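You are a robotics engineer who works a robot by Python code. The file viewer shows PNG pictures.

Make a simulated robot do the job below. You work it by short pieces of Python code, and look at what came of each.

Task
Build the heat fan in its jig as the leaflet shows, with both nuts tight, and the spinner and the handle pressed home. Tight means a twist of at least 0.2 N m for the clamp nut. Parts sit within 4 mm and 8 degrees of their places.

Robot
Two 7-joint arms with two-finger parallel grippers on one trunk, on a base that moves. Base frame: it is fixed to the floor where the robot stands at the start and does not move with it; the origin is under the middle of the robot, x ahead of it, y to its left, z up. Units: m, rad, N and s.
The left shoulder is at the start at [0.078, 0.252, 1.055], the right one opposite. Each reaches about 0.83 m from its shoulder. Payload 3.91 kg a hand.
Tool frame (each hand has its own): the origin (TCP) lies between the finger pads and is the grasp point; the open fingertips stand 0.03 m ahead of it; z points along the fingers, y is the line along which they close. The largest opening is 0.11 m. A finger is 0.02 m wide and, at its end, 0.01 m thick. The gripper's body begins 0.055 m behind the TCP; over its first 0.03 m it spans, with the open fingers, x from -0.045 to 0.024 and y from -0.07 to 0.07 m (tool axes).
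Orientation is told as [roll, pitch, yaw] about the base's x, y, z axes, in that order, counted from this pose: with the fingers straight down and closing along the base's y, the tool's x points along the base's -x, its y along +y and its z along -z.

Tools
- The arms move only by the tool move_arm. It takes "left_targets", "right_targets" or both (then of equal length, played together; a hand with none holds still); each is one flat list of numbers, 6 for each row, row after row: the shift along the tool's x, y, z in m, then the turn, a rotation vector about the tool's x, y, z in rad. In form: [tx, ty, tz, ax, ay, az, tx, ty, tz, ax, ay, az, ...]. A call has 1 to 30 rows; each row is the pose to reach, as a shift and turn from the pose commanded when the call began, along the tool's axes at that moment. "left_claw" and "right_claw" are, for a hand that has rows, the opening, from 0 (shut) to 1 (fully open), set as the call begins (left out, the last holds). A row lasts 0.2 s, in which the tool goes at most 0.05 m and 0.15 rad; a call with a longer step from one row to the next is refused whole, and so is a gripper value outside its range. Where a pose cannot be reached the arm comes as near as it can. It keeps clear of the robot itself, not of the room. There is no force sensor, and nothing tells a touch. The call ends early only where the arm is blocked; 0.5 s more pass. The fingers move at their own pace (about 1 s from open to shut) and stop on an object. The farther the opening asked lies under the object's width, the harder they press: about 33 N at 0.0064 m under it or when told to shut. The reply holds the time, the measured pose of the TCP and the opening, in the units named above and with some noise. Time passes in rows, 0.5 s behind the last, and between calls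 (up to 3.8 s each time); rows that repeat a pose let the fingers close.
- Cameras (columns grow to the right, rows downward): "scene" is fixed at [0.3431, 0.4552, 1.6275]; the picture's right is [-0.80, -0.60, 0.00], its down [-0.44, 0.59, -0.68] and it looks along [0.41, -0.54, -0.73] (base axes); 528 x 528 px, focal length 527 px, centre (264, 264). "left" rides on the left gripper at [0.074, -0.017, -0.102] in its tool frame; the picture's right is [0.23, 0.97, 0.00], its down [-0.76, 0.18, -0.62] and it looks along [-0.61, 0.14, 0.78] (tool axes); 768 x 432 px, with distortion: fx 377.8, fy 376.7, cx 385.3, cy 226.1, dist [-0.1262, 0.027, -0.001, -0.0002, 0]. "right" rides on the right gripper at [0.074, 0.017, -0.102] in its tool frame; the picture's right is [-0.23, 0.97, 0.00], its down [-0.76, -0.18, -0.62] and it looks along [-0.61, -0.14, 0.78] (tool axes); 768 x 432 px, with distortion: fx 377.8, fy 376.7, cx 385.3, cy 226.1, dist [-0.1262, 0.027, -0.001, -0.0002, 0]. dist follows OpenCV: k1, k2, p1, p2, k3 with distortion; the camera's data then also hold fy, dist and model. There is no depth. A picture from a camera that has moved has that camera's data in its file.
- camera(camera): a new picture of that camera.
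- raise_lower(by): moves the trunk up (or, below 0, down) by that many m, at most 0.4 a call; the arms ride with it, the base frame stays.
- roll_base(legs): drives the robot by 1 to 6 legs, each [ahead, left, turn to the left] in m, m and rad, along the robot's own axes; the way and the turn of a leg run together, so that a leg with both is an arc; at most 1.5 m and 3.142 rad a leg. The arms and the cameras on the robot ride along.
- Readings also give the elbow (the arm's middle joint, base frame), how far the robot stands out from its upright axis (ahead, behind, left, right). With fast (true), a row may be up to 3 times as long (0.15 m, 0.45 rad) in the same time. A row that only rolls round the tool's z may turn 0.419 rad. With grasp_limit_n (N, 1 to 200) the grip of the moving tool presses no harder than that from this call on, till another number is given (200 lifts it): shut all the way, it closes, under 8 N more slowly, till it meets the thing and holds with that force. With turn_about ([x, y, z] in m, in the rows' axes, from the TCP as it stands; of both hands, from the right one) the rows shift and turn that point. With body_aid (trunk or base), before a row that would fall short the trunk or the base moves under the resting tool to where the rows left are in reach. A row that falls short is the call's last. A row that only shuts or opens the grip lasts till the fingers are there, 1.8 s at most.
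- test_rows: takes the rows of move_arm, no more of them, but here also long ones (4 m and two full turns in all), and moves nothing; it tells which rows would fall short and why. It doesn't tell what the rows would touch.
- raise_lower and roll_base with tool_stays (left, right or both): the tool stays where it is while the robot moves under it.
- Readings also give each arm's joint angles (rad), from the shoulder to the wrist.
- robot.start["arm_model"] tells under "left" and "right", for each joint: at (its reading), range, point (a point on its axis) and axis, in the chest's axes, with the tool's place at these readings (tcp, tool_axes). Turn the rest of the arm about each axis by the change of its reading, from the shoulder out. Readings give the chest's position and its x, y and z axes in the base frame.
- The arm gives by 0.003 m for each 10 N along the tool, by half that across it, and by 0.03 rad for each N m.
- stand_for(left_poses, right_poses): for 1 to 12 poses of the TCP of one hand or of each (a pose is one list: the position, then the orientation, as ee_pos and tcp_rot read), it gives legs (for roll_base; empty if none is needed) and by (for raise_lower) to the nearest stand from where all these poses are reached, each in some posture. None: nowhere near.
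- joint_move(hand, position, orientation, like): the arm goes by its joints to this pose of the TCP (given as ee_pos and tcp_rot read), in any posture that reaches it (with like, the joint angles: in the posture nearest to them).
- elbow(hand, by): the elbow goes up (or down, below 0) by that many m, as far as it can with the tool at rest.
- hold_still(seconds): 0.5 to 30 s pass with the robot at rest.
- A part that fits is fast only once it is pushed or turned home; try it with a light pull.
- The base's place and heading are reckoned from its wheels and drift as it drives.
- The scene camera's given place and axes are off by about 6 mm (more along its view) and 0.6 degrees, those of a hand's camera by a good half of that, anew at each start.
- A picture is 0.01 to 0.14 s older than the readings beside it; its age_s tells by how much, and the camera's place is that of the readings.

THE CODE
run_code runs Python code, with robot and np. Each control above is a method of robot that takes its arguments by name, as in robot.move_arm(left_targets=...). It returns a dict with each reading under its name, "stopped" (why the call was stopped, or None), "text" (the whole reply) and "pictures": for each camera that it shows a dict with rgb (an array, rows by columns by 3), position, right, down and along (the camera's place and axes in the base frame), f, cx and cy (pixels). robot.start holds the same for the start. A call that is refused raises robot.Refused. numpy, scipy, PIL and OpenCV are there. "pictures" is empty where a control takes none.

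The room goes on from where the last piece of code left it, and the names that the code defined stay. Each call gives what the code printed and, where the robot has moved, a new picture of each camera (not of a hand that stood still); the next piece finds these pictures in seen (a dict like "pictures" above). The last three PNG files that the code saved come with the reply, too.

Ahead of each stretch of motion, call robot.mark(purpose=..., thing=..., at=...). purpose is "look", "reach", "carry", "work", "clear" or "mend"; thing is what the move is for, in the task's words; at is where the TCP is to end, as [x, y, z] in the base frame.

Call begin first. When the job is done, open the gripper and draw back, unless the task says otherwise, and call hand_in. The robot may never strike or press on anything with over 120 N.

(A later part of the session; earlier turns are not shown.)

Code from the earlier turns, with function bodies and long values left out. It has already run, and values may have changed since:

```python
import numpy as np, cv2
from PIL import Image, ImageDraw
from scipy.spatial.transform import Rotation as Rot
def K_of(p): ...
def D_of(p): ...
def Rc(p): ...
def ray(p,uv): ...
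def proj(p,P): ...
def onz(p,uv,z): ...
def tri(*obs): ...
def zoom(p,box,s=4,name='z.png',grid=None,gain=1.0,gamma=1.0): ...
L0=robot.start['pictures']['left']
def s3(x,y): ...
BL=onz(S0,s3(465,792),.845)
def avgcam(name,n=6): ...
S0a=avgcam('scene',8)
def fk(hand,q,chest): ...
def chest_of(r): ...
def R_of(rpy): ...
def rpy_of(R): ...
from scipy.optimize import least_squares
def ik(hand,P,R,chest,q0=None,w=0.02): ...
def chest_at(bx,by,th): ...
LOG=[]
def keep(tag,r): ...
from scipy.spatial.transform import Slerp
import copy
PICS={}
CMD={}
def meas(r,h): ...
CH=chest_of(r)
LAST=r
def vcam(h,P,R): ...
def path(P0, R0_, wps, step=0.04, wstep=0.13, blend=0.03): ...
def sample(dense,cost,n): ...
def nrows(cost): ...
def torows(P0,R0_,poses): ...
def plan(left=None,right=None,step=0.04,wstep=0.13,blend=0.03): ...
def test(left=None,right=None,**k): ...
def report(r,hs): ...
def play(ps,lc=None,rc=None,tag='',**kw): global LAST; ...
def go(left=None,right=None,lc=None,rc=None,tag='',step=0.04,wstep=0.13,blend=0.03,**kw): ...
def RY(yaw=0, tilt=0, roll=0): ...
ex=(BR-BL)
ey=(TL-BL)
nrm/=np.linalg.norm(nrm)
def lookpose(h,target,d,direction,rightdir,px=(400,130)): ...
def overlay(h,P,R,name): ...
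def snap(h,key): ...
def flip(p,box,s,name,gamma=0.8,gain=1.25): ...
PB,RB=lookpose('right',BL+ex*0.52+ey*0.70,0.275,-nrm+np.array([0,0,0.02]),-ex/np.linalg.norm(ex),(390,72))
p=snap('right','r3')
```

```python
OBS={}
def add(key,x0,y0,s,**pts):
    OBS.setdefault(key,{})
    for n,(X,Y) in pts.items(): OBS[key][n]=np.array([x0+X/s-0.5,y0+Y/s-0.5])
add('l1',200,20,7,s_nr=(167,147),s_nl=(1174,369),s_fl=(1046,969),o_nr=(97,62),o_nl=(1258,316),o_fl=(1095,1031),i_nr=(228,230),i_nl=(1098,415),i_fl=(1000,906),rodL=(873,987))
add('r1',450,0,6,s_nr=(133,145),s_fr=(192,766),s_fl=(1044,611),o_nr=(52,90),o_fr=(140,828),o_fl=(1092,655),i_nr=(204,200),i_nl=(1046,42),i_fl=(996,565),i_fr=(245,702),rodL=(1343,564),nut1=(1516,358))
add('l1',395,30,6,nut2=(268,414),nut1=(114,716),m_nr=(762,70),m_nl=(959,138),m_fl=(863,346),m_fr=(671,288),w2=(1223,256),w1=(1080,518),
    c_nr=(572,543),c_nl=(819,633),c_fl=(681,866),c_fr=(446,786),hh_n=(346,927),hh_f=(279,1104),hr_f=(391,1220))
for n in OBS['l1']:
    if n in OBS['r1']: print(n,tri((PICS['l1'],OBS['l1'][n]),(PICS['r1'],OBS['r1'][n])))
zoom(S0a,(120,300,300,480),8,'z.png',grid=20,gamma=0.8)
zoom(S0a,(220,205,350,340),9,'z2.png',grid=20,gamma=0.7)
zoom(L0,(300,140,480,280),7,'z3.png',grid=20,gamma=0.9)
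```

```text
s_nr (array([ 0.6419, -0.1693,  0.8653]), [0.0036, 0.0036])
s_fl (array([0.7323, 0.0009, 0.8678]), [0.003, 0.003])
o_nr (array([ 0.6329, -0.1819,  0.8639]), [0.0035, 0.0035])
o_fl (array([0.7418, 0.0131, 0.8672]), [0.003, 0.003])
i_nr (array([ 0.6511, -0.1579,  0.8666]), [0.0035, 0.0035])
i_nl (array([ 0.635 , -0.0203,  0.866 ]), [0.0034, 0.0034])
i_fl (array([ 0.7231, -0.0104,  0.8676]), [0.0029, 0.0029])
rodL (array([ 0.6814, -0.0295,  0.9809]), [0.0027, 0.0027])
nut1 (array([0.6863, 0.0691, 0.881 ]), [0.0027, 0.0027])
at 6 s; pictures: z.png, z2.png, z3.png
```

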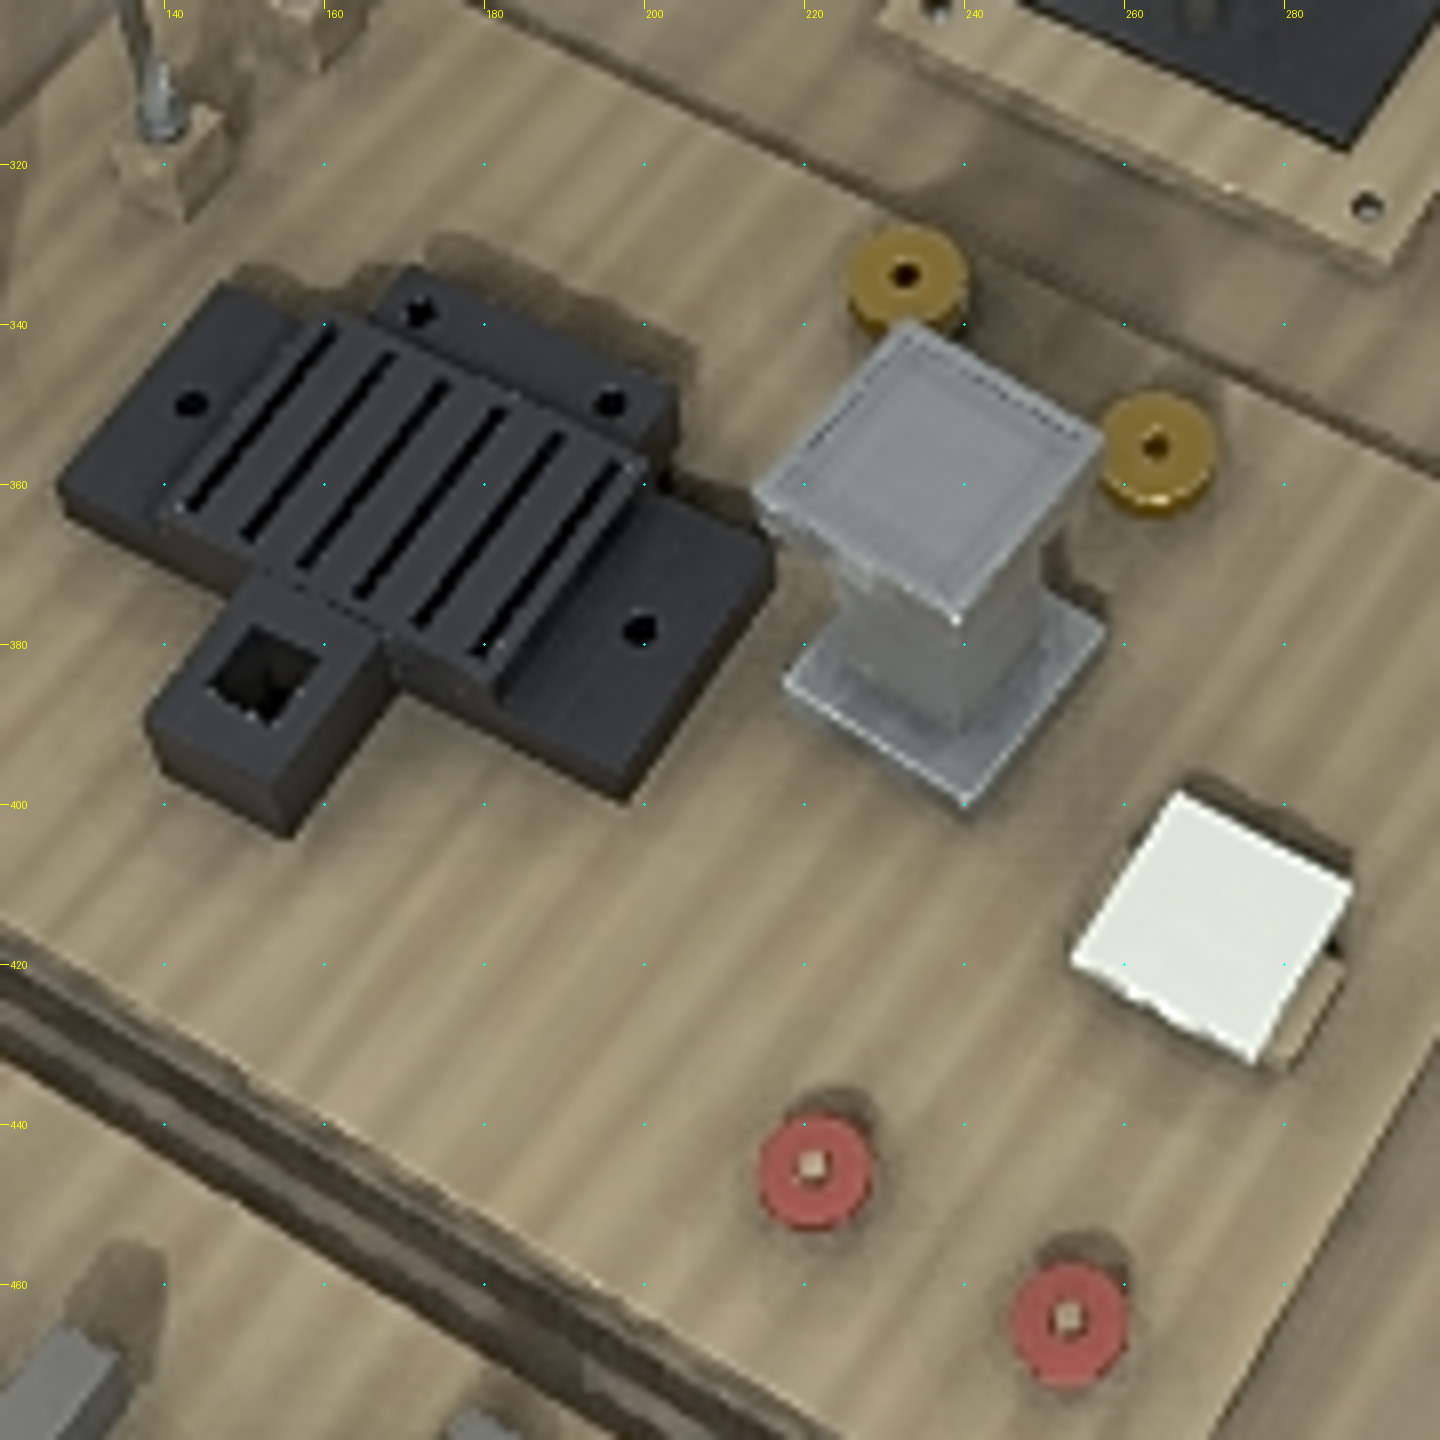

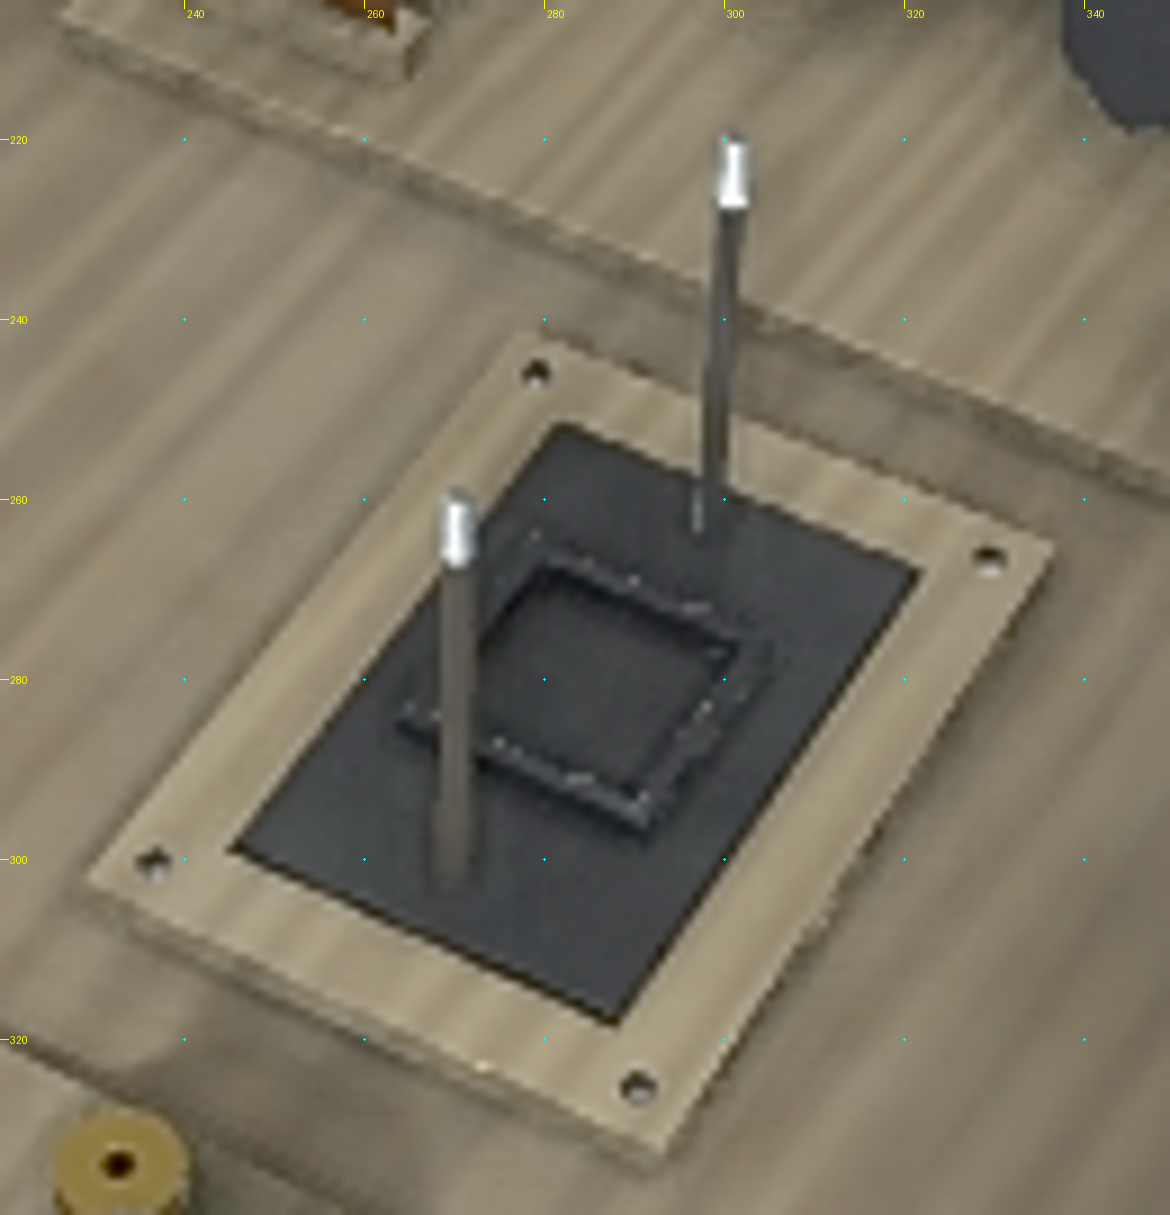

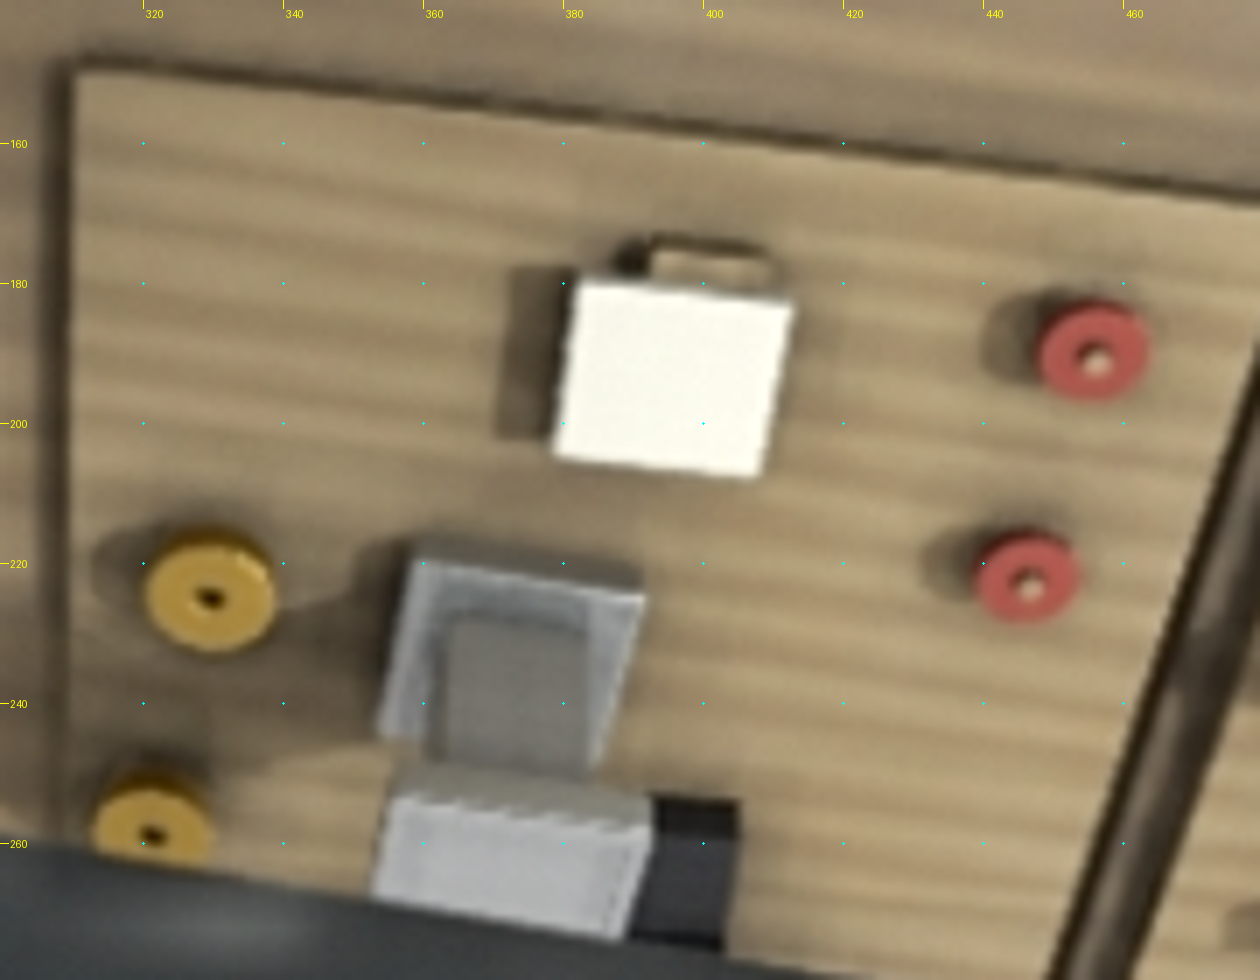

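```python
add('s0',120,300,8,nut1=(905,274),nut2=(1156,446),c_fr=(909,319),c_nr=(1105,437),c_nl=(957,622),c_fl=(750,488),m_fr=(1180,790),m_nr=(1354,886),m_nl=(1254,1063),m_fl=(1070,959),w1=(812,1165),w2=(1069,1316),hh_f=(421,313),hh_n=(610,403),hr_f=(191,404),hr_n=(641,630))
add('s0',220,205,9,s_fr=(537,374),s_nr=(989,559),s_fl=(154,863),s_nl=(638,1088),i_fr=(560,420),i_nr=(923,570),i_nl=(616,1028),i_fl=(225,851),o_nr=(1056,545),o_nl=(664,1148),o_fl=(85,878),rodL=(457,498),rodR=(735,146))
add('l0',300,140,7,m_nr=(579,279),m_nl=(795,301),m_fl=(760,478),m_fr=(553,457),w2=(1096,361),w1=(1030,586),nut2=(211,597),nut1=(153,835),c_nr=(392,793),c_nl=(652,825))
add('r0',180,60,3,s_nr=(725,500),s_nl=(1086,403),s_fl=(1105,584),i_nr=(757,513),i_nl=(1066,430),o_nr=(697,488),m_nr=(1463,148),m_nl=(1568,123),m_fl=(1554,218),m_fr=(1456,245),w2=(1720,91),w1=(1689,220),c_nr=(1483,418),c_nl=(1612,390))
def nominal(h):
    sg=1 if h=='right' else -1; a=np.radians(38.55);b=np.radians(13.2)*sg
    al=np.array([-np.sin(a)*np.cos(b),-np.sin(a)*np.sin(b),np.cos(a)]);ri=np.array([-np.sin(b),np.cos(b),0])
    return np.array([0.076*np.cos(b),0.076*np.sin(b),-0.102]),np.stack([ri,np.cross(al,ri),al],1)
NOM={h:nominal(h) for h in ('left','right')}; MNT=dict(NOM)
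for k in ('l0','r0','s0','l1','r1','s1'):
    PICS[k]=dict(PICS[k]); PICS[k]['hand']={'l':'left','r':'right','s':'scene'}[k[0]]; PICS[k]['reply']=robot.start if k[1]=='0' else LOG[1][1]
def ortho(M):
    U,_,Vt=np.linalg.svd(M);return U@Vt
def toolposes(p):
    h=p['hand'];t,M=NOM[h];R=ortho(Rc(p))@M.T;r=p['reply']
    out=[(p['position']-R@t,R),meas(r,h),fk(h,r[h+'_joint angles'],chest_of(r))[:2]]
    if 'cmd' in p: out.append(p['cmd'])
    return out
for k in ('l0','r0','l1','r1','r2','r3'):
    o=toolposes(PICS[k]); print(k,[((a-o[0][0])*1e3).round(1).tolist()+(Rot.from_matrix(b@o[0][1].T).as_rotvec()*1e3).round(1).tolist() for a,b in o[1:]])
def fingers(opening):
    L=[]
    for sg in (-1,1):
        y=sg*opening/2
        L.append(np.array([[0.01,y,-0.04],[0.01,y,0.03],[-0.01,y,0.03],[-0.01,y,-0.04]]))
        L.append(np.array([[0.01,y,0.03],[0.01,y+sg*0.01,0.03]]))
    return L
def dens(L,n=12):
    L=np.array(L,float);return np.concatenate([np.linspace(a,b,n) for a,b in zip(L[:-1],L[1:])])
def draw(c,lines,box,s,name='z.png',gamma=0.8,gain=1.0,grid=20,pts=None,col=(255,0,0)):
    im=zoom(c,box,s,None,grid=grid,gamma=gamma,gain=gain);d=ImageDraw.Draw(im)
    T=lambda uv:[((u-box[0]+.5)*s,(v-box[1]+.5)*s) for u,v in uv]
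    for L in lines: d.line(T(proj(c,dens(L,6 if len(L)<10 else 2))),fill=col)
    for n,P in (pts or {}).items():
        (x,y),=T(proj(c,P)); d.line([(x-5,y),(x+5,y)],fill=(255,0,255));d.line([(x,y-5),(x,y+5)],fill=(255,0,255));d.text((x+6,y+3),n,fill=(255,0,255))
    if name: im.save(name)
    return im
def toolcam(p,h):
    t,M=MNT[h];d=dict(p);d.update(position=t,right=M[:,0],down=M[:,1],along=M[:,2]);return d
draw(toolcam(PICS['l1'],'left'),fingers(0.11),(80,80,680,340),3,'z.png')
draw(toolcam(PICS['r3'],'right'),fingers(0.11),(110,80,710,340),3,'z2.png')
```

```text
l0 [[-1.3, 0.3, -0.3, -0.5, -1.4, 1.5], [-1.4, 1.1, -0.6, 0.7, -0.5, -1.5]]
r0 [[-1.0, -2.0, 1.3, 1.3, 1.6, -0.7], [0.1, 0.0, 0.4, -1.3, 0.8, -0.5]]
l1 [[0.4, -1.0, -0.2, -2.6, -0.9, 0.5], [0.9, -0.2, 1.0, -0.2, -1.2, -0.4]]
r1 [[-1.7, 0.2, -0.2, -0.3, 0.3, -2.0], [-0.3, 0.4, 0.1, -2.6, -0.3, -0.9]]
r2 [[-1.7, -0.1, 0.3, -0.6, -0.1, -2.7], [-0.4, -0.2, 0.7, 0.9, -0.5, -1.3], [-0.7, 0.5, 0.2, 5.1, -1.2, 1.5]]
r3 [[0.3, 1.1, -0.0, 0.2, 0.4, 0.5], [0.2, 0.3, 0.7, -0.2, 0.8, -1.1], [-0.8, 1.6, -0.4, 1.8, 0.7, 0.3]]
at 6 s; pictures: z.png, z2.png
```

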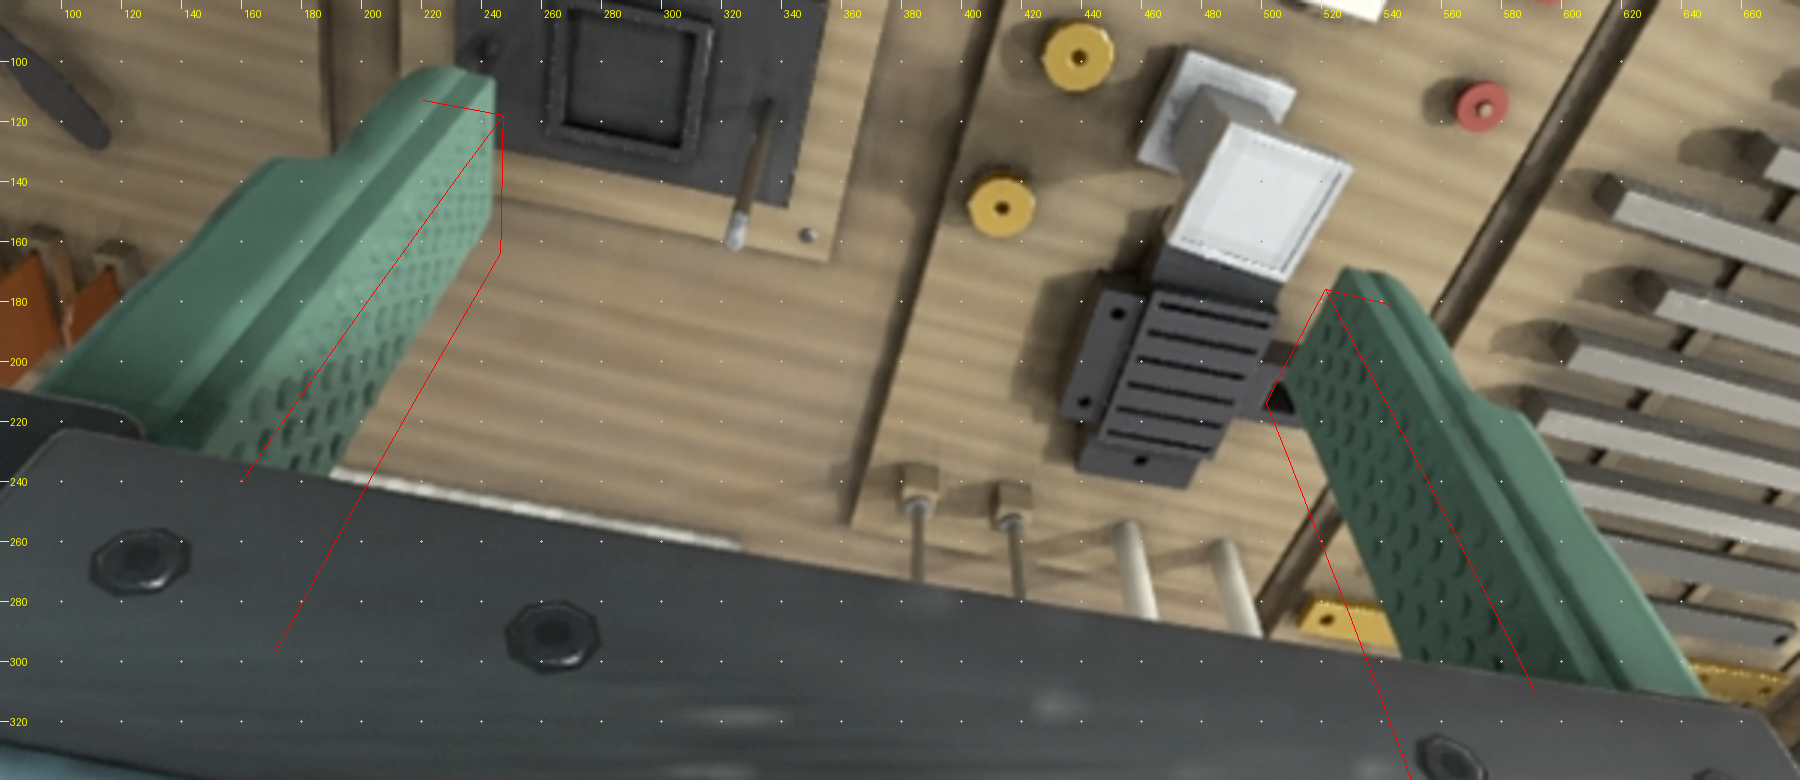

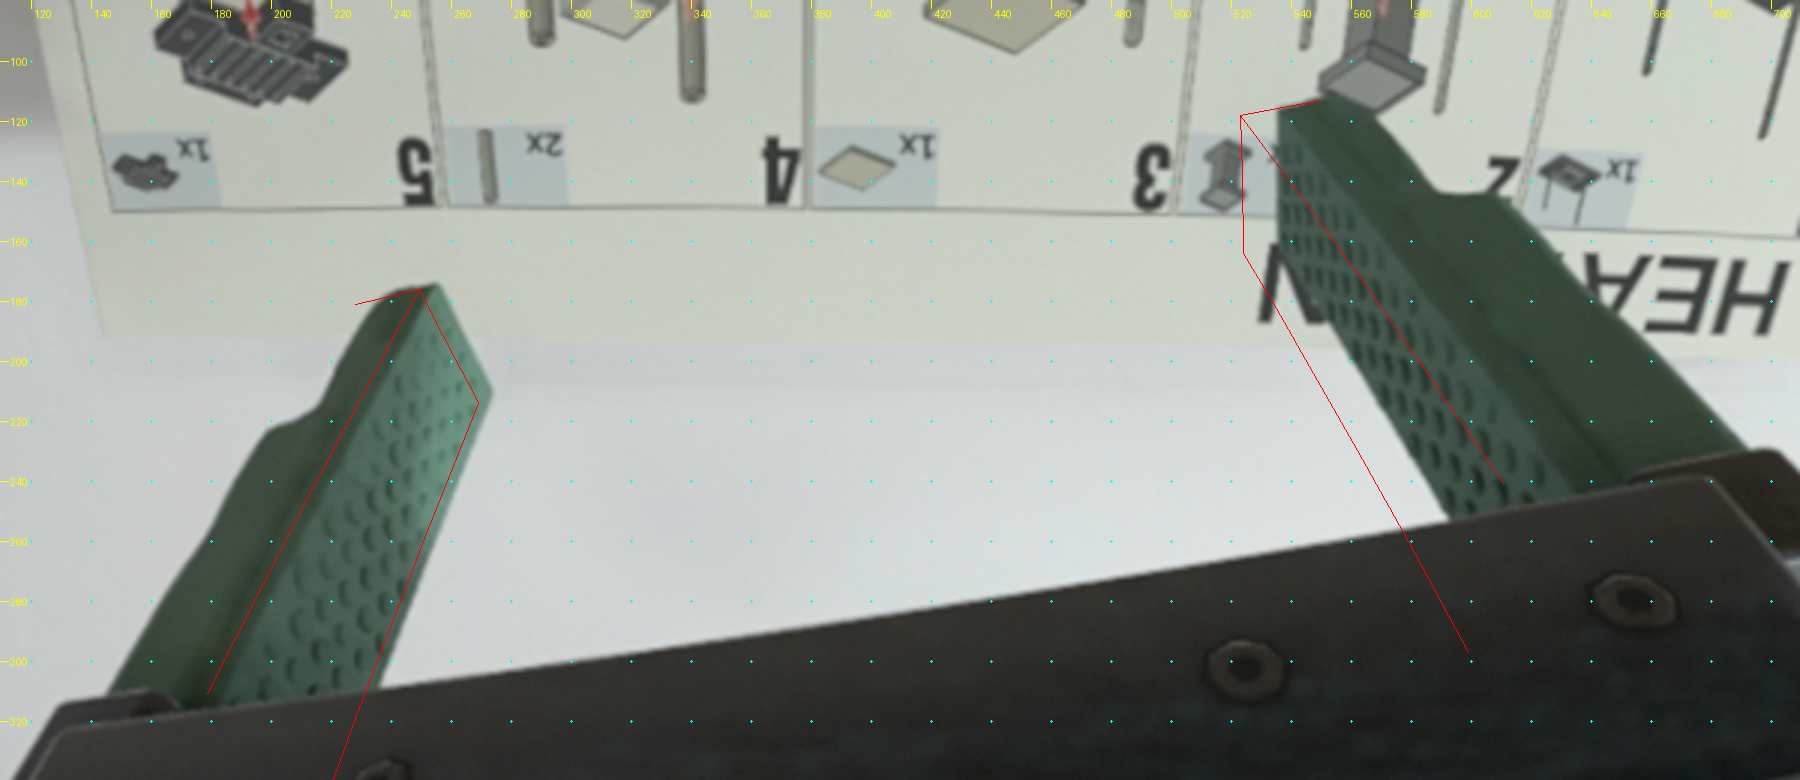

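```python
def mont(items,name='m.png',r=12,s=10,cols=6,norm=True):
    W=2*r*s+s; rows=(len(items)+cols-1)//cols
    M=Image.new('RGB',(min(cols,len(items))*(W+4),rows*(W+4)),(255,255,255))
    for i,(key,uv,lab) in enumerate(items):
        rgb=(PICS[key] if isinstance(key,str) else key)['rgb'].astype(np.float32)
        A=np.array([[1/s,0,uv[0]-(W-1)/2/s],[0,1/s,uv[1]-(W-1)/2/s]])
        c=cv2.warpAffine(rgb,A,(W,W),flags=cv2.INTER_CUBIC|cv2.WARP_INVERSE_MAP)
        if norm: lo,hi=np.percentile(c,[0.5,99.5]);c=(c-lo)/max(hi-lo,20)*255
        im=Image.fromarray(np.clip(c,0,255).astype(np.uint8));d=ImageDraw.Draw(im);m=(W-1)/2
        d.line([(m-30,m),(m-8,m)],fill=(255,0,0));d.line([(m+8,m),(m+30,m)],fill=(255,0,0));d.line([(m,m-30),(m,m-8)],fill=(255,0,0));d.line([(m,m+8),(m,m+30)],fill=(255,0,0));d.point([(m,m)],fill=(255,0,0))
        d.text((3,3),f'{lab} {uv[0]:.1f},{uv[1]:.1f}',fill=(255,255,0))
        M.paste(im,((i%cols)*(W+4),(i//cols)*(W+4)))
    M.save(name)
GO={'left':dict(tn_m=(244.6,105.6),tf_m=(243.8,150.2),tn_p=(528.3,168.5),tf_p=(507.8,204.5),so_m=(126.0,266.5),si_m=(263.7,291.5),si_p=(563.5,334.8),so_p=(656.2,346.2)),
    'right':dict(tn_m=(255.5,173.8),tf_m=(273.8,210.5),tn_p=(535.3,115.5),tf_p=(535.2,159.5),so_m=(143.3,352),si_m=(235.5,343),si_p=(524.3,302.4),so_p=(654,279.8))}
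mont([('l1',v,k) for k,v in GO['left'].items()]+[('r3' if k[0]=='t' else 'r0',v,k) for k,v in GO['right'].items()],r=20,s=8,cols=4)
```

```text
at 6 s; pictures: m.png
```

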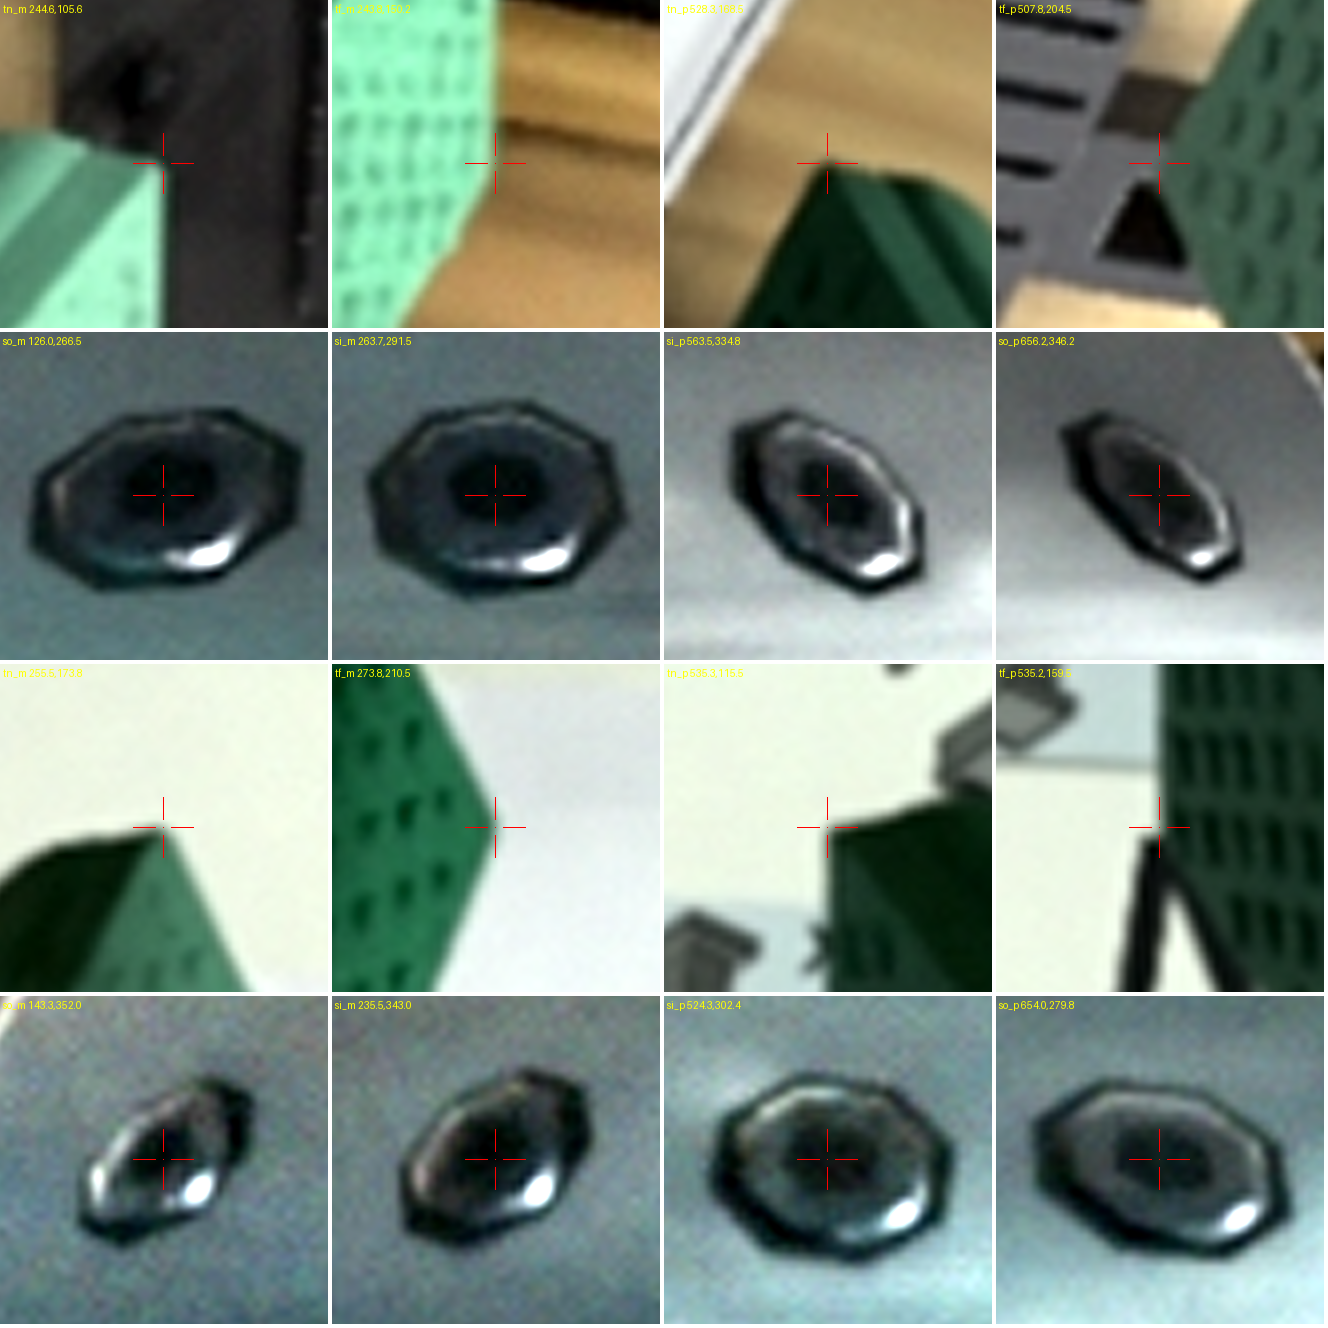

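```python
GO={'left':dict(tn_m=(245.0,105.5),tf_m=(243.6,151.0),tn_p=(528.3,168.3),tf_p=(507.6,205.0),so_m=(126.3,267.05),si_m=(263.9,292.1),si_p=(563.5,335.9),so_p=(655.3,346.6)),
    'right':dict(tn_m=(255.5,173.6),tf_m=(274.0,210.4),tn_p=(535.2,115.7),tf_p=(535.3,160.5),so_m=(143.6,352.2),si_m=(235.7,342.8),si_p=(525.0,303.4),so_p=(654.4,281.0))}
GX={'left':[],'right':[]}  # extra (name, opening, uv)
def pj(Q,p):
    x=Q[:,0]/Q[:,2];y=Q[:,1]/Q[:,2];k1,k2,p1,p2,k3=D_of(p);r2=x*x+y*y;g=1+k1*r2+k2*r2*r2
    return np.stack([p['f']*(x*g+2*p1*x*y+p2*(r2+2*x*x))+p['cx'],p.get('fy',p['f'])*(y*g+p1*(r2+2*y*y)+2*p2*x*y)+p['cy']],1)
def proj(p,P): return pj((np.atleast_2d(np.array(P,float))-p['position'])@Rc(p),p)
def rv(v): return Rot.from_rotvec(v).as_matrix()
def toolpose(p):
    if 'tp' not in p:
        o=toolposes(p)[:3]
        p['tp']=(np.mean([a for a,b in o],0),ortho(np.mean([b for a,b in o],0)))
    return p['tp']
PTS={};PC={};BAX={'left':np.zeros(6),'right':np.zeros(6),'scene':np.zeros(6),'drift':np.zeros(3),'g':np.array([0.009,0,0.03,0.024,0.03,0.06,-0.07,0.024,-0.07])}
CONS=[]  # functions of the point dict -> residuals
WT={}
def camfrom(p,mount,dp,sc,drift,pre):
    h=p['hand'];d=dict(p)
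    if h=='scene':
        C=rv(sc[3:])@ortho(Rc(p));pos=p['position']+sc[:3]
    else:
        P,R=toolpose(p);P=P+dp[:3];R=rv(dp[3:])@R
        if pre: Z=rv([0,0,drift[2]]);P=Z@P+[drift[0],drift[1],0];R=Z@R
        t,M=NOM[h];C=R@rv(mount[3:])@M;pos=P+R@(t+mount[:3]);d['P']=P;d['R']=R
    d.update(position=pos,right=C[:,0],down=C[:,1],along=C[:,2]);return d
def cam(key):
    p=PICS[key];return camfrom(p,BAX.get(p['hand']),PC.get(key,np.zeros(6)),BAX['scene'],BAX['drift'],key in('l0','r0'))
def gpt(n,g,op=0.11):
    sg=1 if n[-1]=='p' else -1
    if n[0]=='t': return [g[0] if n[1]=='n' else -g[0],sg*(op/2+g[1]),g[2]]
    return [g[3],sg*g[4],g[6]] if n[1]=='i' else [g[7],sg*g[5],g[8]]
def BA(verbose=True):
    global MNT
    keys=[k for k in OBS if OBS[k]]
    cnt={}
    for k in keys:
        for n in OBS[k]: cnt.setdefault(n,[]).append(k)
    names=[n for n in cnt if len(cnt[n])>=2]
    for n in names:
        if n not in PTS: PTS[n]=tri(*[(cam(k),OBS[k][n]) for k in cnt[n]])[0]
    hk=[k for k in keys if PICS[k]['hand']!='scene']
    x0=np.r_[BAX['left'],BAX['right'],BAX['scene'],BAX['drift'],BAX['g'],np.concatenate([PC.get(k,np.zeros(6)) for k in hk]),np.concatenate([PTS[n] for n in names])]
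    o=30+6*len(hk);ni={n:i for i,n in enumerate(names)}
    idx={k:[n for n in OBS[k] if n in ni] for k in keys}
    def f(x,det=False):
        m={'left':x[0:6],'right':x[6:12]};sc=x[12:18];dr=x[18:21];g=x[21:30];X=x[o:].reshape(-1,3);res=[];D={}
        for k in keys:
            if not idx[k]: continue
            p=PICS[k];dp=x[30+6*hk.index(k):36+6*hk.index(k)] if k in hk else None
            c=camfrom(p,m.get(p['hand']),dp,sc,dr,k in('l0','r0'))
            e=proj(c,X[[ni[n] for n in idx[k]]])-np.array([OBS[k][n] for n in idx[k]]);D[k]=e;res.append((e/WT.get(k,0.45)).ravel())
        for h in m:
            t,M=NOM[h];ob=[(n,0.11,uv) for n,uv in GO[h].items()]+GX[h];Q=(np.array([gpt(n,g,op) for n,op,_ in ob])-t-m[h][:3])@(rv(m[h][3:])@M)
            e=pj(Q,L0)-np.array([uv for _,_,uv in ob]);D['g'+h]=e;res.append((e/0.5).ravel())
            res.append(m[h]/np.array([.003]*3+[.005]*3))
        res+=[sc/np.array([.015,.015,.01,.012,.012,.015]),dr/[.015,.015,.01],(g[:3]-[0.01,0,0.03])/[.002,.0004,.0006],(g[3:]-[0.024,0.03,0.06,-0.07,0.024,-0.07])/0.02,(x[30:o].reshape(-1,6)/np.array([.0005]*3+[.001]*3)).ravel()]
        PD={n:X[i] for n,i in ni.items()}
        for cfn in CONS: res.append(np.atleast_1d(cfn(PD)))
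        return D if det else np.concatenate(res)
    s=least_squares(f,x0,x_scale=0.001,loss='soft_l1',f_scale=2.0,max_nfev=30)
    x=s.x;BAX.update(left=x[0:6],right=x[6:12],scene=x[12:18],drift=x[18:21],g=x[21:30])
    for i,k in enumerate(hk):PC[k]=x[30+6*i:36+6*i]
    for n,i in ni.items():PTS[n]=x[o+3*i:o+3*i+3]
    MNT={h:(NOM[h][0]+BAX[h][:3],rv(BAX[h][3:])@NOM[h][1]) for h in NOM}
    sd=np.sqrt(np.diag(np.linalg.inv(s.jac.T@s.jac)))
    if verbose:
        for k,sl in (('left',slice(0,6)),('right',slice(6,12)),('scene',slice(12,18)),('drift',slice(18,21)),('g',slice(21,30))): print(k,(BAX[k]*1e3).round(1),'+-',(sd[sl]*1e3).round(1))
        D=f(x,True)
        for k,e in D.items():
            bad=[(idx[k][i] if k in idx else i,e[i].round(1).tolist()) for i in range(len(e)) if np.linalg.norm(e[i])>1.2]
            print(k,'rms',np.sqrt((e**2).mean()).round(2),bad,(PC[k]*1e3).round(1) if k in PC else '')
    return {n:sd[o+3*i:o+3*i+3] for n,i in ni.items()}
def level(*ns): return lambda D:[(D[n][2]-np.mean([D[m][2] for m in ns if m in D]))/0.0002 for n in ns if n in D]
CONS=[level('s_nr','s_nl','s_fl','s_fr'),level('o_nr','o_nl','o_fl','i_nr','i_nl','i_fl','i_fr'),level('m_nr','m_nl','m_fl','m_fr'),level('c_nr','c_nl','c_fl','c_fr'),level('nut1','nut2'),level('w1','w2'),level('hh_n','hh_f')]
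sd=BA()
for n in PTS: print(n,PTS[n],(sd[n]*1e3).round(1))
```

```text
left [-6.3 -0.2  1.6 -0.5  2.7 -6.2] +- [0.6 0.3 1.1 1.4 2.5 1.4]
right [-1.8 -2.8  0.7  6.3  4.2  0.8] +- [0.6 0.3 1.1 1.2 2.7 1.3]
scene [-6.   5.9 -6.   2.8  3.9 -9.8] +- [3.1 3.6 3.7 3.5 3.9 2.1]
drift [-3.4 -0.5  4.7] +- [1.4 1.7 2.4]
g [  9.5   0.3  29.9  22.3  25.3  46.  -62.9  22.4 -63. ] +- [0.1 0.4 0.6 0.6 0.3 0.5 0.9 0.5 0.9]
l1 rms 0.17 [] [-0.2 -0.1  0.2 -0.1  0.1  0.2]
r1 rms 0.16 [] [ 0.2  0.1 -0.   0.1 -0.1 -0.4]
s0 rms 0.19 [] 
l0 rms 0.22 [] [-0.4 -0.1 -0.2 -0.2  0.7 -0. ]
r0 rms 0.33 [] [ 0.4  0.1  0.1  0.1 -0.3 -0.3]
gleft rms 0.29 [] 
gright rms 0.2 [] 
s_nr [ 0.6474 -0.1722  0.8554] [1.2 0.6 2.6]
s_nl [ 0.6285 -0.011   0.8554] [1.2 0.9 2.6]
s_fl [0.7402 0.0023 0.8554] [1.6 1.  2.6]
o_nr [ 0.6379 -0.1846  0.8557] [1.2 0.6 2.6]
o_nl [ 0.6158 -0.0014  0.8557] [1.2 1.  2.6]
o_fl [0.7493 0.0145 0.8557] [1.7 1.1 2.6]
i_nr [ 0.6571 -0.1603  0.8558] [1.3 0.6 2.6]
i_nl [ 0.6402 -0.02    0.8557] [1.2 0.9 2.6]
i_fl [ 0.7305 -0.0092  0.8557] [1.6 1.  2.6]
rodL [ 0.6874 -0.0288  0.9733] [1.2 0.8 2. ]
nut2 [0.6237 0.0743 0.8693] [1.2 1.2 2.6]
nut1 [0.6927 0.0719 0.8693] [1.5 1.3 2.6]
m_nr [0.5338 0.13   0.867 ] [1.  1.4 2.5]
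m_nl [0.5296 0.1704 0.867 ] [1.  1.6 2.5]
m_fl [0.5699 0.175  0.867 ] [1.1 1.7 2.5]
m_fr [0.5744 0.1345 0.8671] [1.1 1.5 2.5]
w2 [0.5275 0.2298 0.8675] [1.1 1.9 2.6]
w1 [0.5822 0.2358 0.8675] [1.2 2.  2.6]
c_nr [0.6068 0.1129 0.9363] [1.  1.4 2.2]
c_nl [0.6045 0.1613 0.9363] [1.  1.6 2.2]
c_fl [0.6537 0.1627 0.9364] [1.2 1.6 2.2]
c_fr [0.6545 0.1147 0.9363] [1.2 1.4 2.2]
hh_n [0.7191 0.137  0.8747] [1.6 1.6 2.6]
hh_f [0.7668 0.144  0.8747] [1.8 1.7 2.6]
hr_f [0.7927 0.1873 0.8688] [2.  1.9 2.8]
s_fr [ 0.7591 -0.1595  0.8554] [1.7 0.7 2.6]
i_fr [ 0.7468 -0.1501  0.8557] [1.7 0.7 2.6]
at 6 s; pictures: none, as the robot has not moved
```

```python
TH=0.120
JO=np.mean([PTS[n] for n in ('i_nr','i_nl','i_fl','i_fr')],0)
def J(u,v,z): return np.array([JO[0]+u*np.cos(TH)-v*np.sin(TH),JO[1]+u*np.sin(TH)+v*np.cos(TH),z])
def toJ(P):
    d=np.atleast_2d(P)-JO; o=np.stack([d[:,0]*np.cos(TH)+d[:,1]*np.sin(TH),-d[:,0]*np.sin(TH)+d[:,1]*np.cos(TH),np.atleast_2d(P)[:,2]],1)
    return o[0] if np.ndim(P)==1 else o
def handpts(h,op):
    p=[]
    for sg in(-1,1):
        for x in(-.01,.01):
            p+=[[x,sg*op/2,.03],[x,sg*(op/2+.01),.03],[x,sg*(op/2+.02),-.01]]
        for x in(-.045,.024): p+=[[x,sg*.07,-.055],[x,sg*.07,-.085]]
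    for a in np.linspace(0,2*np.pi,8,endpoint=False):
        p+=[[.055*np.cos(a),.055*np.sin(a),-.13],[.065*np.cos(a),.065*np.sin(a),-.19],[.06*np.cos(a),.06*np.sin(a),-.24]]
    c=NOM[h][0]
    for d in ([.03,.03,0],[.03,-.03,0],[-.01,.03,.012],[-.01,-.03,.012],[.04,0,-.03]): p.append(c+d)
    return np.array(p,float)
tg=np.array([J(u,v,z) for u,v,z in [(0,-.056,.99),(0,.056,.99),(0,-.056,.9),(-.03,-.03,.86),(.03,-.03,.86),(-.03,.03,.86),(-.07,0,.95),(.04,0,.96),(0,-.056,1.01),(0,.056,1.01)]])
best=[]
hp=handpts('right',0.015)
for cu in(-.06,-.10):
 for cv in(-.22,-.25,-.28):
  for cz in(1.02,1.06):
   for yaw in np.radians([0,15,30,45,60]):
    for tilt in np.radians([20,35,50,65]):
     for roll in np.radians([-40,-20,0,20,40]):
        R=RY(yaw,tilt,roll);P=J(cu,cv,cz)-R@MNT['right'][0];c=vcam('right',P,R);Q=(tg-c['position'])@Rc(c)
        if Q[:,2].min()<0.05: continue
        uv=proj(c,tg)
        m=min(uv[:,1].min(),(765-uv[:,0]).min(),(uv[:,0]-440).min(),((345-0.165*uv[:,0])-uv[:,1]).min())
        if m<3: continue
        w=toJ(P+hp@R.T);cl=np.min(np.hypot(w[:,0],w[:,1]+.056))-0.12
        best.append((round(cl,3),round(w[:,2].min(),3),cu,cv,cz,np.degrees([yaw,tilt,roll]).round().tolist(),round(m)))
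best.sort(key=lambda b:-b[0]+0.9*abs(b[3]))
for b in best[:14]:print(b)
print(JO)
```

```text
(np.float64(-0.008), np.float64(0.98), -0.1, -0.28, 1.06, [60.0, 35.0, 20.0], 14)
(np.float64(-0.016), np.float64(0.979), -0.1, -0.28, 1.02, [30.0, 65.0, -40.0], 5)
(np.float64(-0.022), np.float64(0.98), -0.1, -0.28, 1.02, [45.0, 50.0, -20.0], 12)
(np.float64(-0.05), np.float64(0.988), -0.06, -0.25, 1.06, [60.0, 35.0, 0.0], 4)
(np.float64(-0.034), np.float64(1.011), -0.06, -0.28, 1.06, [45.0, 50.0, -40.0], 17)
[ 0.6937 -0.0849  0.8557]
at 6 s; pictures: none, as the robot has not moved
```

```python
def occluded(h,uv,op):
    t,M=MNT[h];uv=np.atleast_2d(uv);occ=np.zeros(len(uv),bool)
    polys=[]
    for sg in(-1,1):
        f=np.array([[x,sg*(op/2+d),z] for x in(-.01,.01) for d,z in((0,.03),(.01,.03),(.02,0),(0,-.05),(.022,-.05))])
        polys.append(cv2.convexHull(pj((f-t)@M,L0).astype(np.float32)))
    line=(uv[:,1]>(348-0.158*uv[:,0])) if h=='right' else (uv[:,1]>(207+0.15*uv[:,0]))
    for i,p in enumerate(uv): occ[i]=line[i] or any(cv2.pointPolygonTest(q,(float(p[0]),float(p[1])),True)>-3 for q in polys) or p[0]<3 or p[0]>764 or p[1]<3
    return occ
def sweepclear(w,v0=-.056):
    r=np.hypot(w[:,0],w[:,1]-v0);z=w[:,2]
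    d=np.minimum.reduce([np.hypot(np.maximum(r-R_,0),np.maximum(z0-z,0)) for R_,z0 in((.055,.85),(.085,1.0),(.12,1.05))])
    return d.min()
rng=np.random.default_rng(0);best=[]
for it in range(6000):
    C=J(rng.uniform(-.12,.0),rng.uniform(-.34,-.2),rng.uniform(1.0,1.14));T=J(0,0,.95);dd=T-C;dist=np.linalg.norm(dd);dd/=dist
    a=rng.uniform(0,2*np.pi);e1=np.cross(dd,[0,0,1]);e1/=np.linalg.norm(e1);e2=np.cross(dd,e1)
    px=(rng.uniform(150,680),rng.uniform(60,180));op=rng.choice([0.02,0.11])
    P,R=lookpose('right',T,dist,dd,e1*np.cos(a)+e2*np.sin(a),px)
    w=toJ(P+handpts('right',op)@R.T)
    if w[:,2].min()<0.97 or w[:,0].min()<-0.24: continue
    cl=sweepclear(w)
    if cl<0.035: continue
    if occluded('right',proj(vcam('right',P,R),tg),op).any(): continue
    best.append((dist+0.5*(toJ(C)[2]-1.0),cl,P,R,op,toJ(C),px))
best.sort(key=lambda b:b[0]);print(len(best))
qr=LAST['right_joint angles']
for i,b in enumerate(best[:12]):
    q,e,er,mg,el=ik('right',b[2],b[3],CH,qr)
    print(i,round(b[0],3),round(b[1],3),b[5].round(2),np.round(b[6]),b[4],'z',b[3][:,2].round(2),'x',b[3][:,0].round(2),q.round(2),round(e,3),round(mg,2))
```

```text
33
0 0.361 0.039 [-0.11 -0.33  1.02] [319. 160.] 0.11 z [-0.19  0.83 -0.53] x [-0.2  -0.56 -0.8 ] [ 1.27  0.4   0.15  2.24 -1.2   2.01 -3.  ] 0.02 0.0
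1 0.363 0.037 [-0.07 -0.34  1.03] [600. 161.] 0.02 z [ 0.32  0.6  -0.73] x [-0.34 -0.65 -0.68] [ 1.62  1.11 -0.63  2.23 -1.57  1.35 -3.  ] 0.02 0.0
2 0.364 0.042 [-0.04 -0.34  1.03] [526. 145.] 0.11 z [ 0.16  0.71 -0.69] x [-0.22 -0.65 -0.72] [ 1.43  0.62 -0.13  2.19 -1.57  1.88 -3.  ] 0.049 0.0
3 0.37 0.041 [-0.08 -0.33  1.04] [625. 159.] 0.02 z [ 0.61  0.54 -0.58] x [-0.05 -0.7  -0.71] [ 2.97  1.34 -2.11  2.41 -1.78  0.78 -3.  ] 0.006 0.0
4 0.382 0.057 [-0.03 -0.29  1.1 ] [177.  93.] 0.02 z [ 0.54  0.75 -0.39] x [0.24 0.31 0.92] [ 2.18  1.49 -1.55  2.37 -1.64  0.44  0.13] 0.0 0.14
5 0.394 0.047 [-0.09 -0.34  1.06] [592. 135.] 0.02 z [ 0.45  0.57 -0.69] x [-0.23 -0.67 -0.71] [ 1.85  1.25 -0.79  2.33 -1.57  1.24 -3.  ] 0.015 0.0
6 0.406 0.055 [-0.01 -0.33  1.1 ] [225.  74.] 0.02 z [ 0.13  0.65 -0.74] x [ 0.99 -0.    0.17] [ 2.97  0.64 -2.57  1.97 -2.86 -0.53 -3.  ] 0.173 0.0
7 0.408 0.053 [-0.08 -0.29  1.12] [592. 118.] 0.02 z [-0.46  0.7  -0.54] x [-0.79 -0.03  0.62] [ 2.21  1.22 -1.47  1.93 -0.53  1.43 -2.04] 0.0 0.57
8 0.409 0.049 [-0.06 -0.29  1.12] [644. 114.] 0.02 z [-0.58  0.76 -0.29] x [-0.35  0.09  0.93] [ 2.19  1.25 -1.55  1.94 -0.27  1.43 -1.7 ] 0.0 0.57
9 0.413 0.036 [-0.05 -0.34  1.09] [657. 158.] 0.02 z [ 0.68  0.57 -0.45] x [ 0.26 -0.77 -0.58] [ 2.97  1.26 -2.06  2.41 -2.06  0.73 -3.  ] 0.025 0.0
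10 0.416 0.071 [-0.09 -0.33  1.09] [173. 124.] 0.02 z [ 0.18  0.51 -0.84] x [ 0.93 -0.37 -0.02] [ 2.97  0.67 -2.57  2.51 -2.78  0.32 -3.  ] 0.188 0.0
11 0.417 0.065 [-0.04 -0.33  1.1 ] [238.  69.] 0.02 z [ 0.35  0.72 -0.6 ] x [0.79 0.11 0.6 ] [ 2.97  0.15 -2.57  2.51 -2.86  0.93 -3.  ] 0.213 0.0
at 6 s; pictures: none, as the robot has not moved
```

```python
def score(P,R,op=0.015):
    w=toJ(P+handpts('right',op)@R.T);c=vcam('right',P,R);C=toJ(c['position'])
    if w[:,2].min()<0.975 or w[:,0].min()<-0.24 or sweepclear(w)<0.03 or C[0]>-0.04 or C[0]<-0.11: return 9
    if occluded('right',proj(c,tg),op).any(): return 9
    return np.linalg.norm(C-[0,0,.95])+0.5*(C[2]-1.0)
for i0 in (8,):
    P,R=best[i0][2],best[i0][3];s=score(P,R,0.02)
    for it in range(2500):
        P2=P+rng.normal(0,.005,3);R2=rv(rng.normal(0,.04,3))@R;s2=score(P2,R2)
        if s2<s:
            q,e,er,mg,el=ik('right',P2,R2,CH,[2.19,1.25,-1.55,1.94,-0.27,1.43,-1.7])
            if e<1e-4 and mg>0.3: P,R,s=P2,R2,s2
    q,e,er,mg,el=ik('right',P,R,CH,qr);c=vcam('right',P,R)
    print(s,toJ(P),toJ(c['position']),'z',R[:,2],'x',R[:,0],q.round(2),mg,el);print(proj(c,tg).round().tolist())
OBS_R=(P,R)
COL=np.mean([PTS[n] for n in('c_nr','c_nl','c_fl','c_fr')],0);print(COL)
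```

```text
0.3737011880560748 [-0.092  -0.1986  1.0188] [-0.047  -0.2704  1.111 ] z [-0.5745  0.7937 -0.1999] x [-0.2267  0.0803  0.9706] [ 2.13  1.22 -1.55  1.98 -0.21  1.32 -1.65] 0.5320501598574936 [ 0.5176 -0.6627  1.0541]
[[668.0, 119.0], [669.0, 38.0], [612.0, 225.0], [564.0, 223.0], [636.0, 245.0], [576.0, 179.0], [548.0, 102.0], [712.0, 127.0], [685.0, 86.0], [680.0, 11.0]]
[0.6298 0.1379 0.9363]
at 6 s; pictures: none, as the robot has not moved
```

```python
def Rabs(yaw,tilt=0): return RY(yaw-TH,tilt)
Lw=[(COL+[0,0,0.078],Rabs(0.033))]
Rw=[(J(0.06,-0.22,1.09),Slerp([0,1],Rot.from_matrix([CMD['right'][1],OBS_R[1]]))(0.55).as_matrix(),None,0.1),OBS_R]
t=test(left=Lw,right=Rw)
ps=plan(Lw,Rw)
for (P,R) in ps['right'][::2]:
    w=P+handpts('right',0.06)@R.T; print(toJ(P),'minz',w[:,2].min().round(3),'leaf',((w-BL)@nrm).min().round(3),'vmax',toJ(w)[:,1].max().round(3))
```

```text
20 rows: every row is in reach
[ 0.2542 -0.1649  1.1425] minz 1.109 leaf 0.132 vmax -0.088
[ 0.215  -0.176   1.1319] minz 1.1 leaf 0.161 vmax -0.106
[ 0.1758 -0.1871  1.1213] minz 1.084 leaf 0.192 vmax -0.124
[ 0.1366 -0.198   1.1106] minz 1.071 leaf 0.225 vmax -0.139
[ 0.0981 -0.2062  1.0989] minz 1.057 leaf 0.255 vmax -0.155
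[ 0.0604 -0.211   1.086 ] minz 1.042 leaf 0.267 vmax -0.161
[ 0.0235 -0.2123  1.0717] minz 1.029 leaf 0.274 vmax -0.162
[-0.0124 -0.2098  1.056 ] minz 1.017 leaf 0.281 vmax -0.159
[-0.0478 -0.2048  1.0395] minz 1.007 leaf 0.275 vmax -0.155
[-0.0832 -0.1998  1.0229] minz 0.982 leaf 0.273 vmax -0.152
at 6 s; pictures: scene
```

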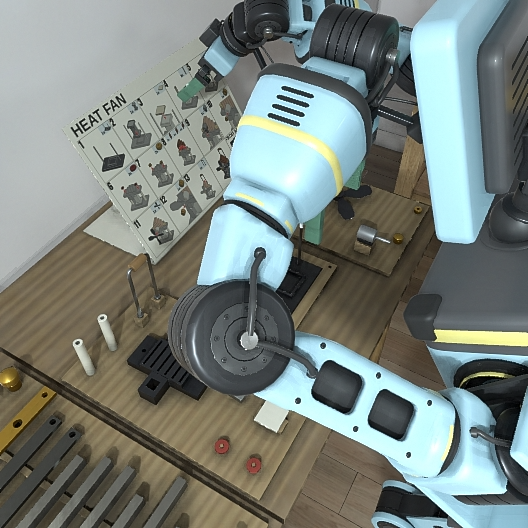

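```python
robot.mark(purpose='reach',thing='column',at=(COL+[0,0,0.015]).tolist())
r=go(Lw,Rw,lc=0.66,rc=0.14,tag='colpre')
snap('left','l4');snap('right','r4')
def predict(key,names=None,box=None):
    c=cam(key);out={}
    for n in (names or PTS):
        Q=(PTS[n]-c['position'])@Rc(c)
        if Q[2]<0.03 or np.hypot(Q[0],Q[1])/Q[2]>1.5: continue
        uv=proj(c,PTS[n])[0]
        if c['hand']=='scene' or not occluded(c['hand'],uv,c['reply'][c['hand']+'_opening'])[0]: out[n]=uv
    return out
PR={k:predict(k) for k in('l4','r4')}
mont([(k,uv,k+' '+n) for k in PR for n,uv in PR[k].items()],r=10,s=10,cols=7)
```

```text
left cmd [0.6298 0.1379 1.0143] [0.    0.    0.033] | meas-cmd mm [ 0.1 -0.3  0.2] fk-cmd [ 1.1 -0.3 -0.1] rot [-0.001 -0.002 -0.001] open 0.0732 q [ 2.4   0.9  -1.4   2.06 -1.25  1.81 -2.02]
right cmd [ 0.6261 -0.2931  1.0188] [ 0.59   1.328 -0.34 ] | meas-cmd mm [0.3 1.1 1.1] fk-cmd [1.3 1.5 0.4] rot [-0.001 -0.003 -0.001] open 0.0151 q [ 1.83  1.19 -1.19  1.98 -0.31  1.35 -1.53]
t 10.8 stopped None chest [0.2919, -0.1321, 1.0669]
at 11 s; pictures: scene, right, left, m.png
```

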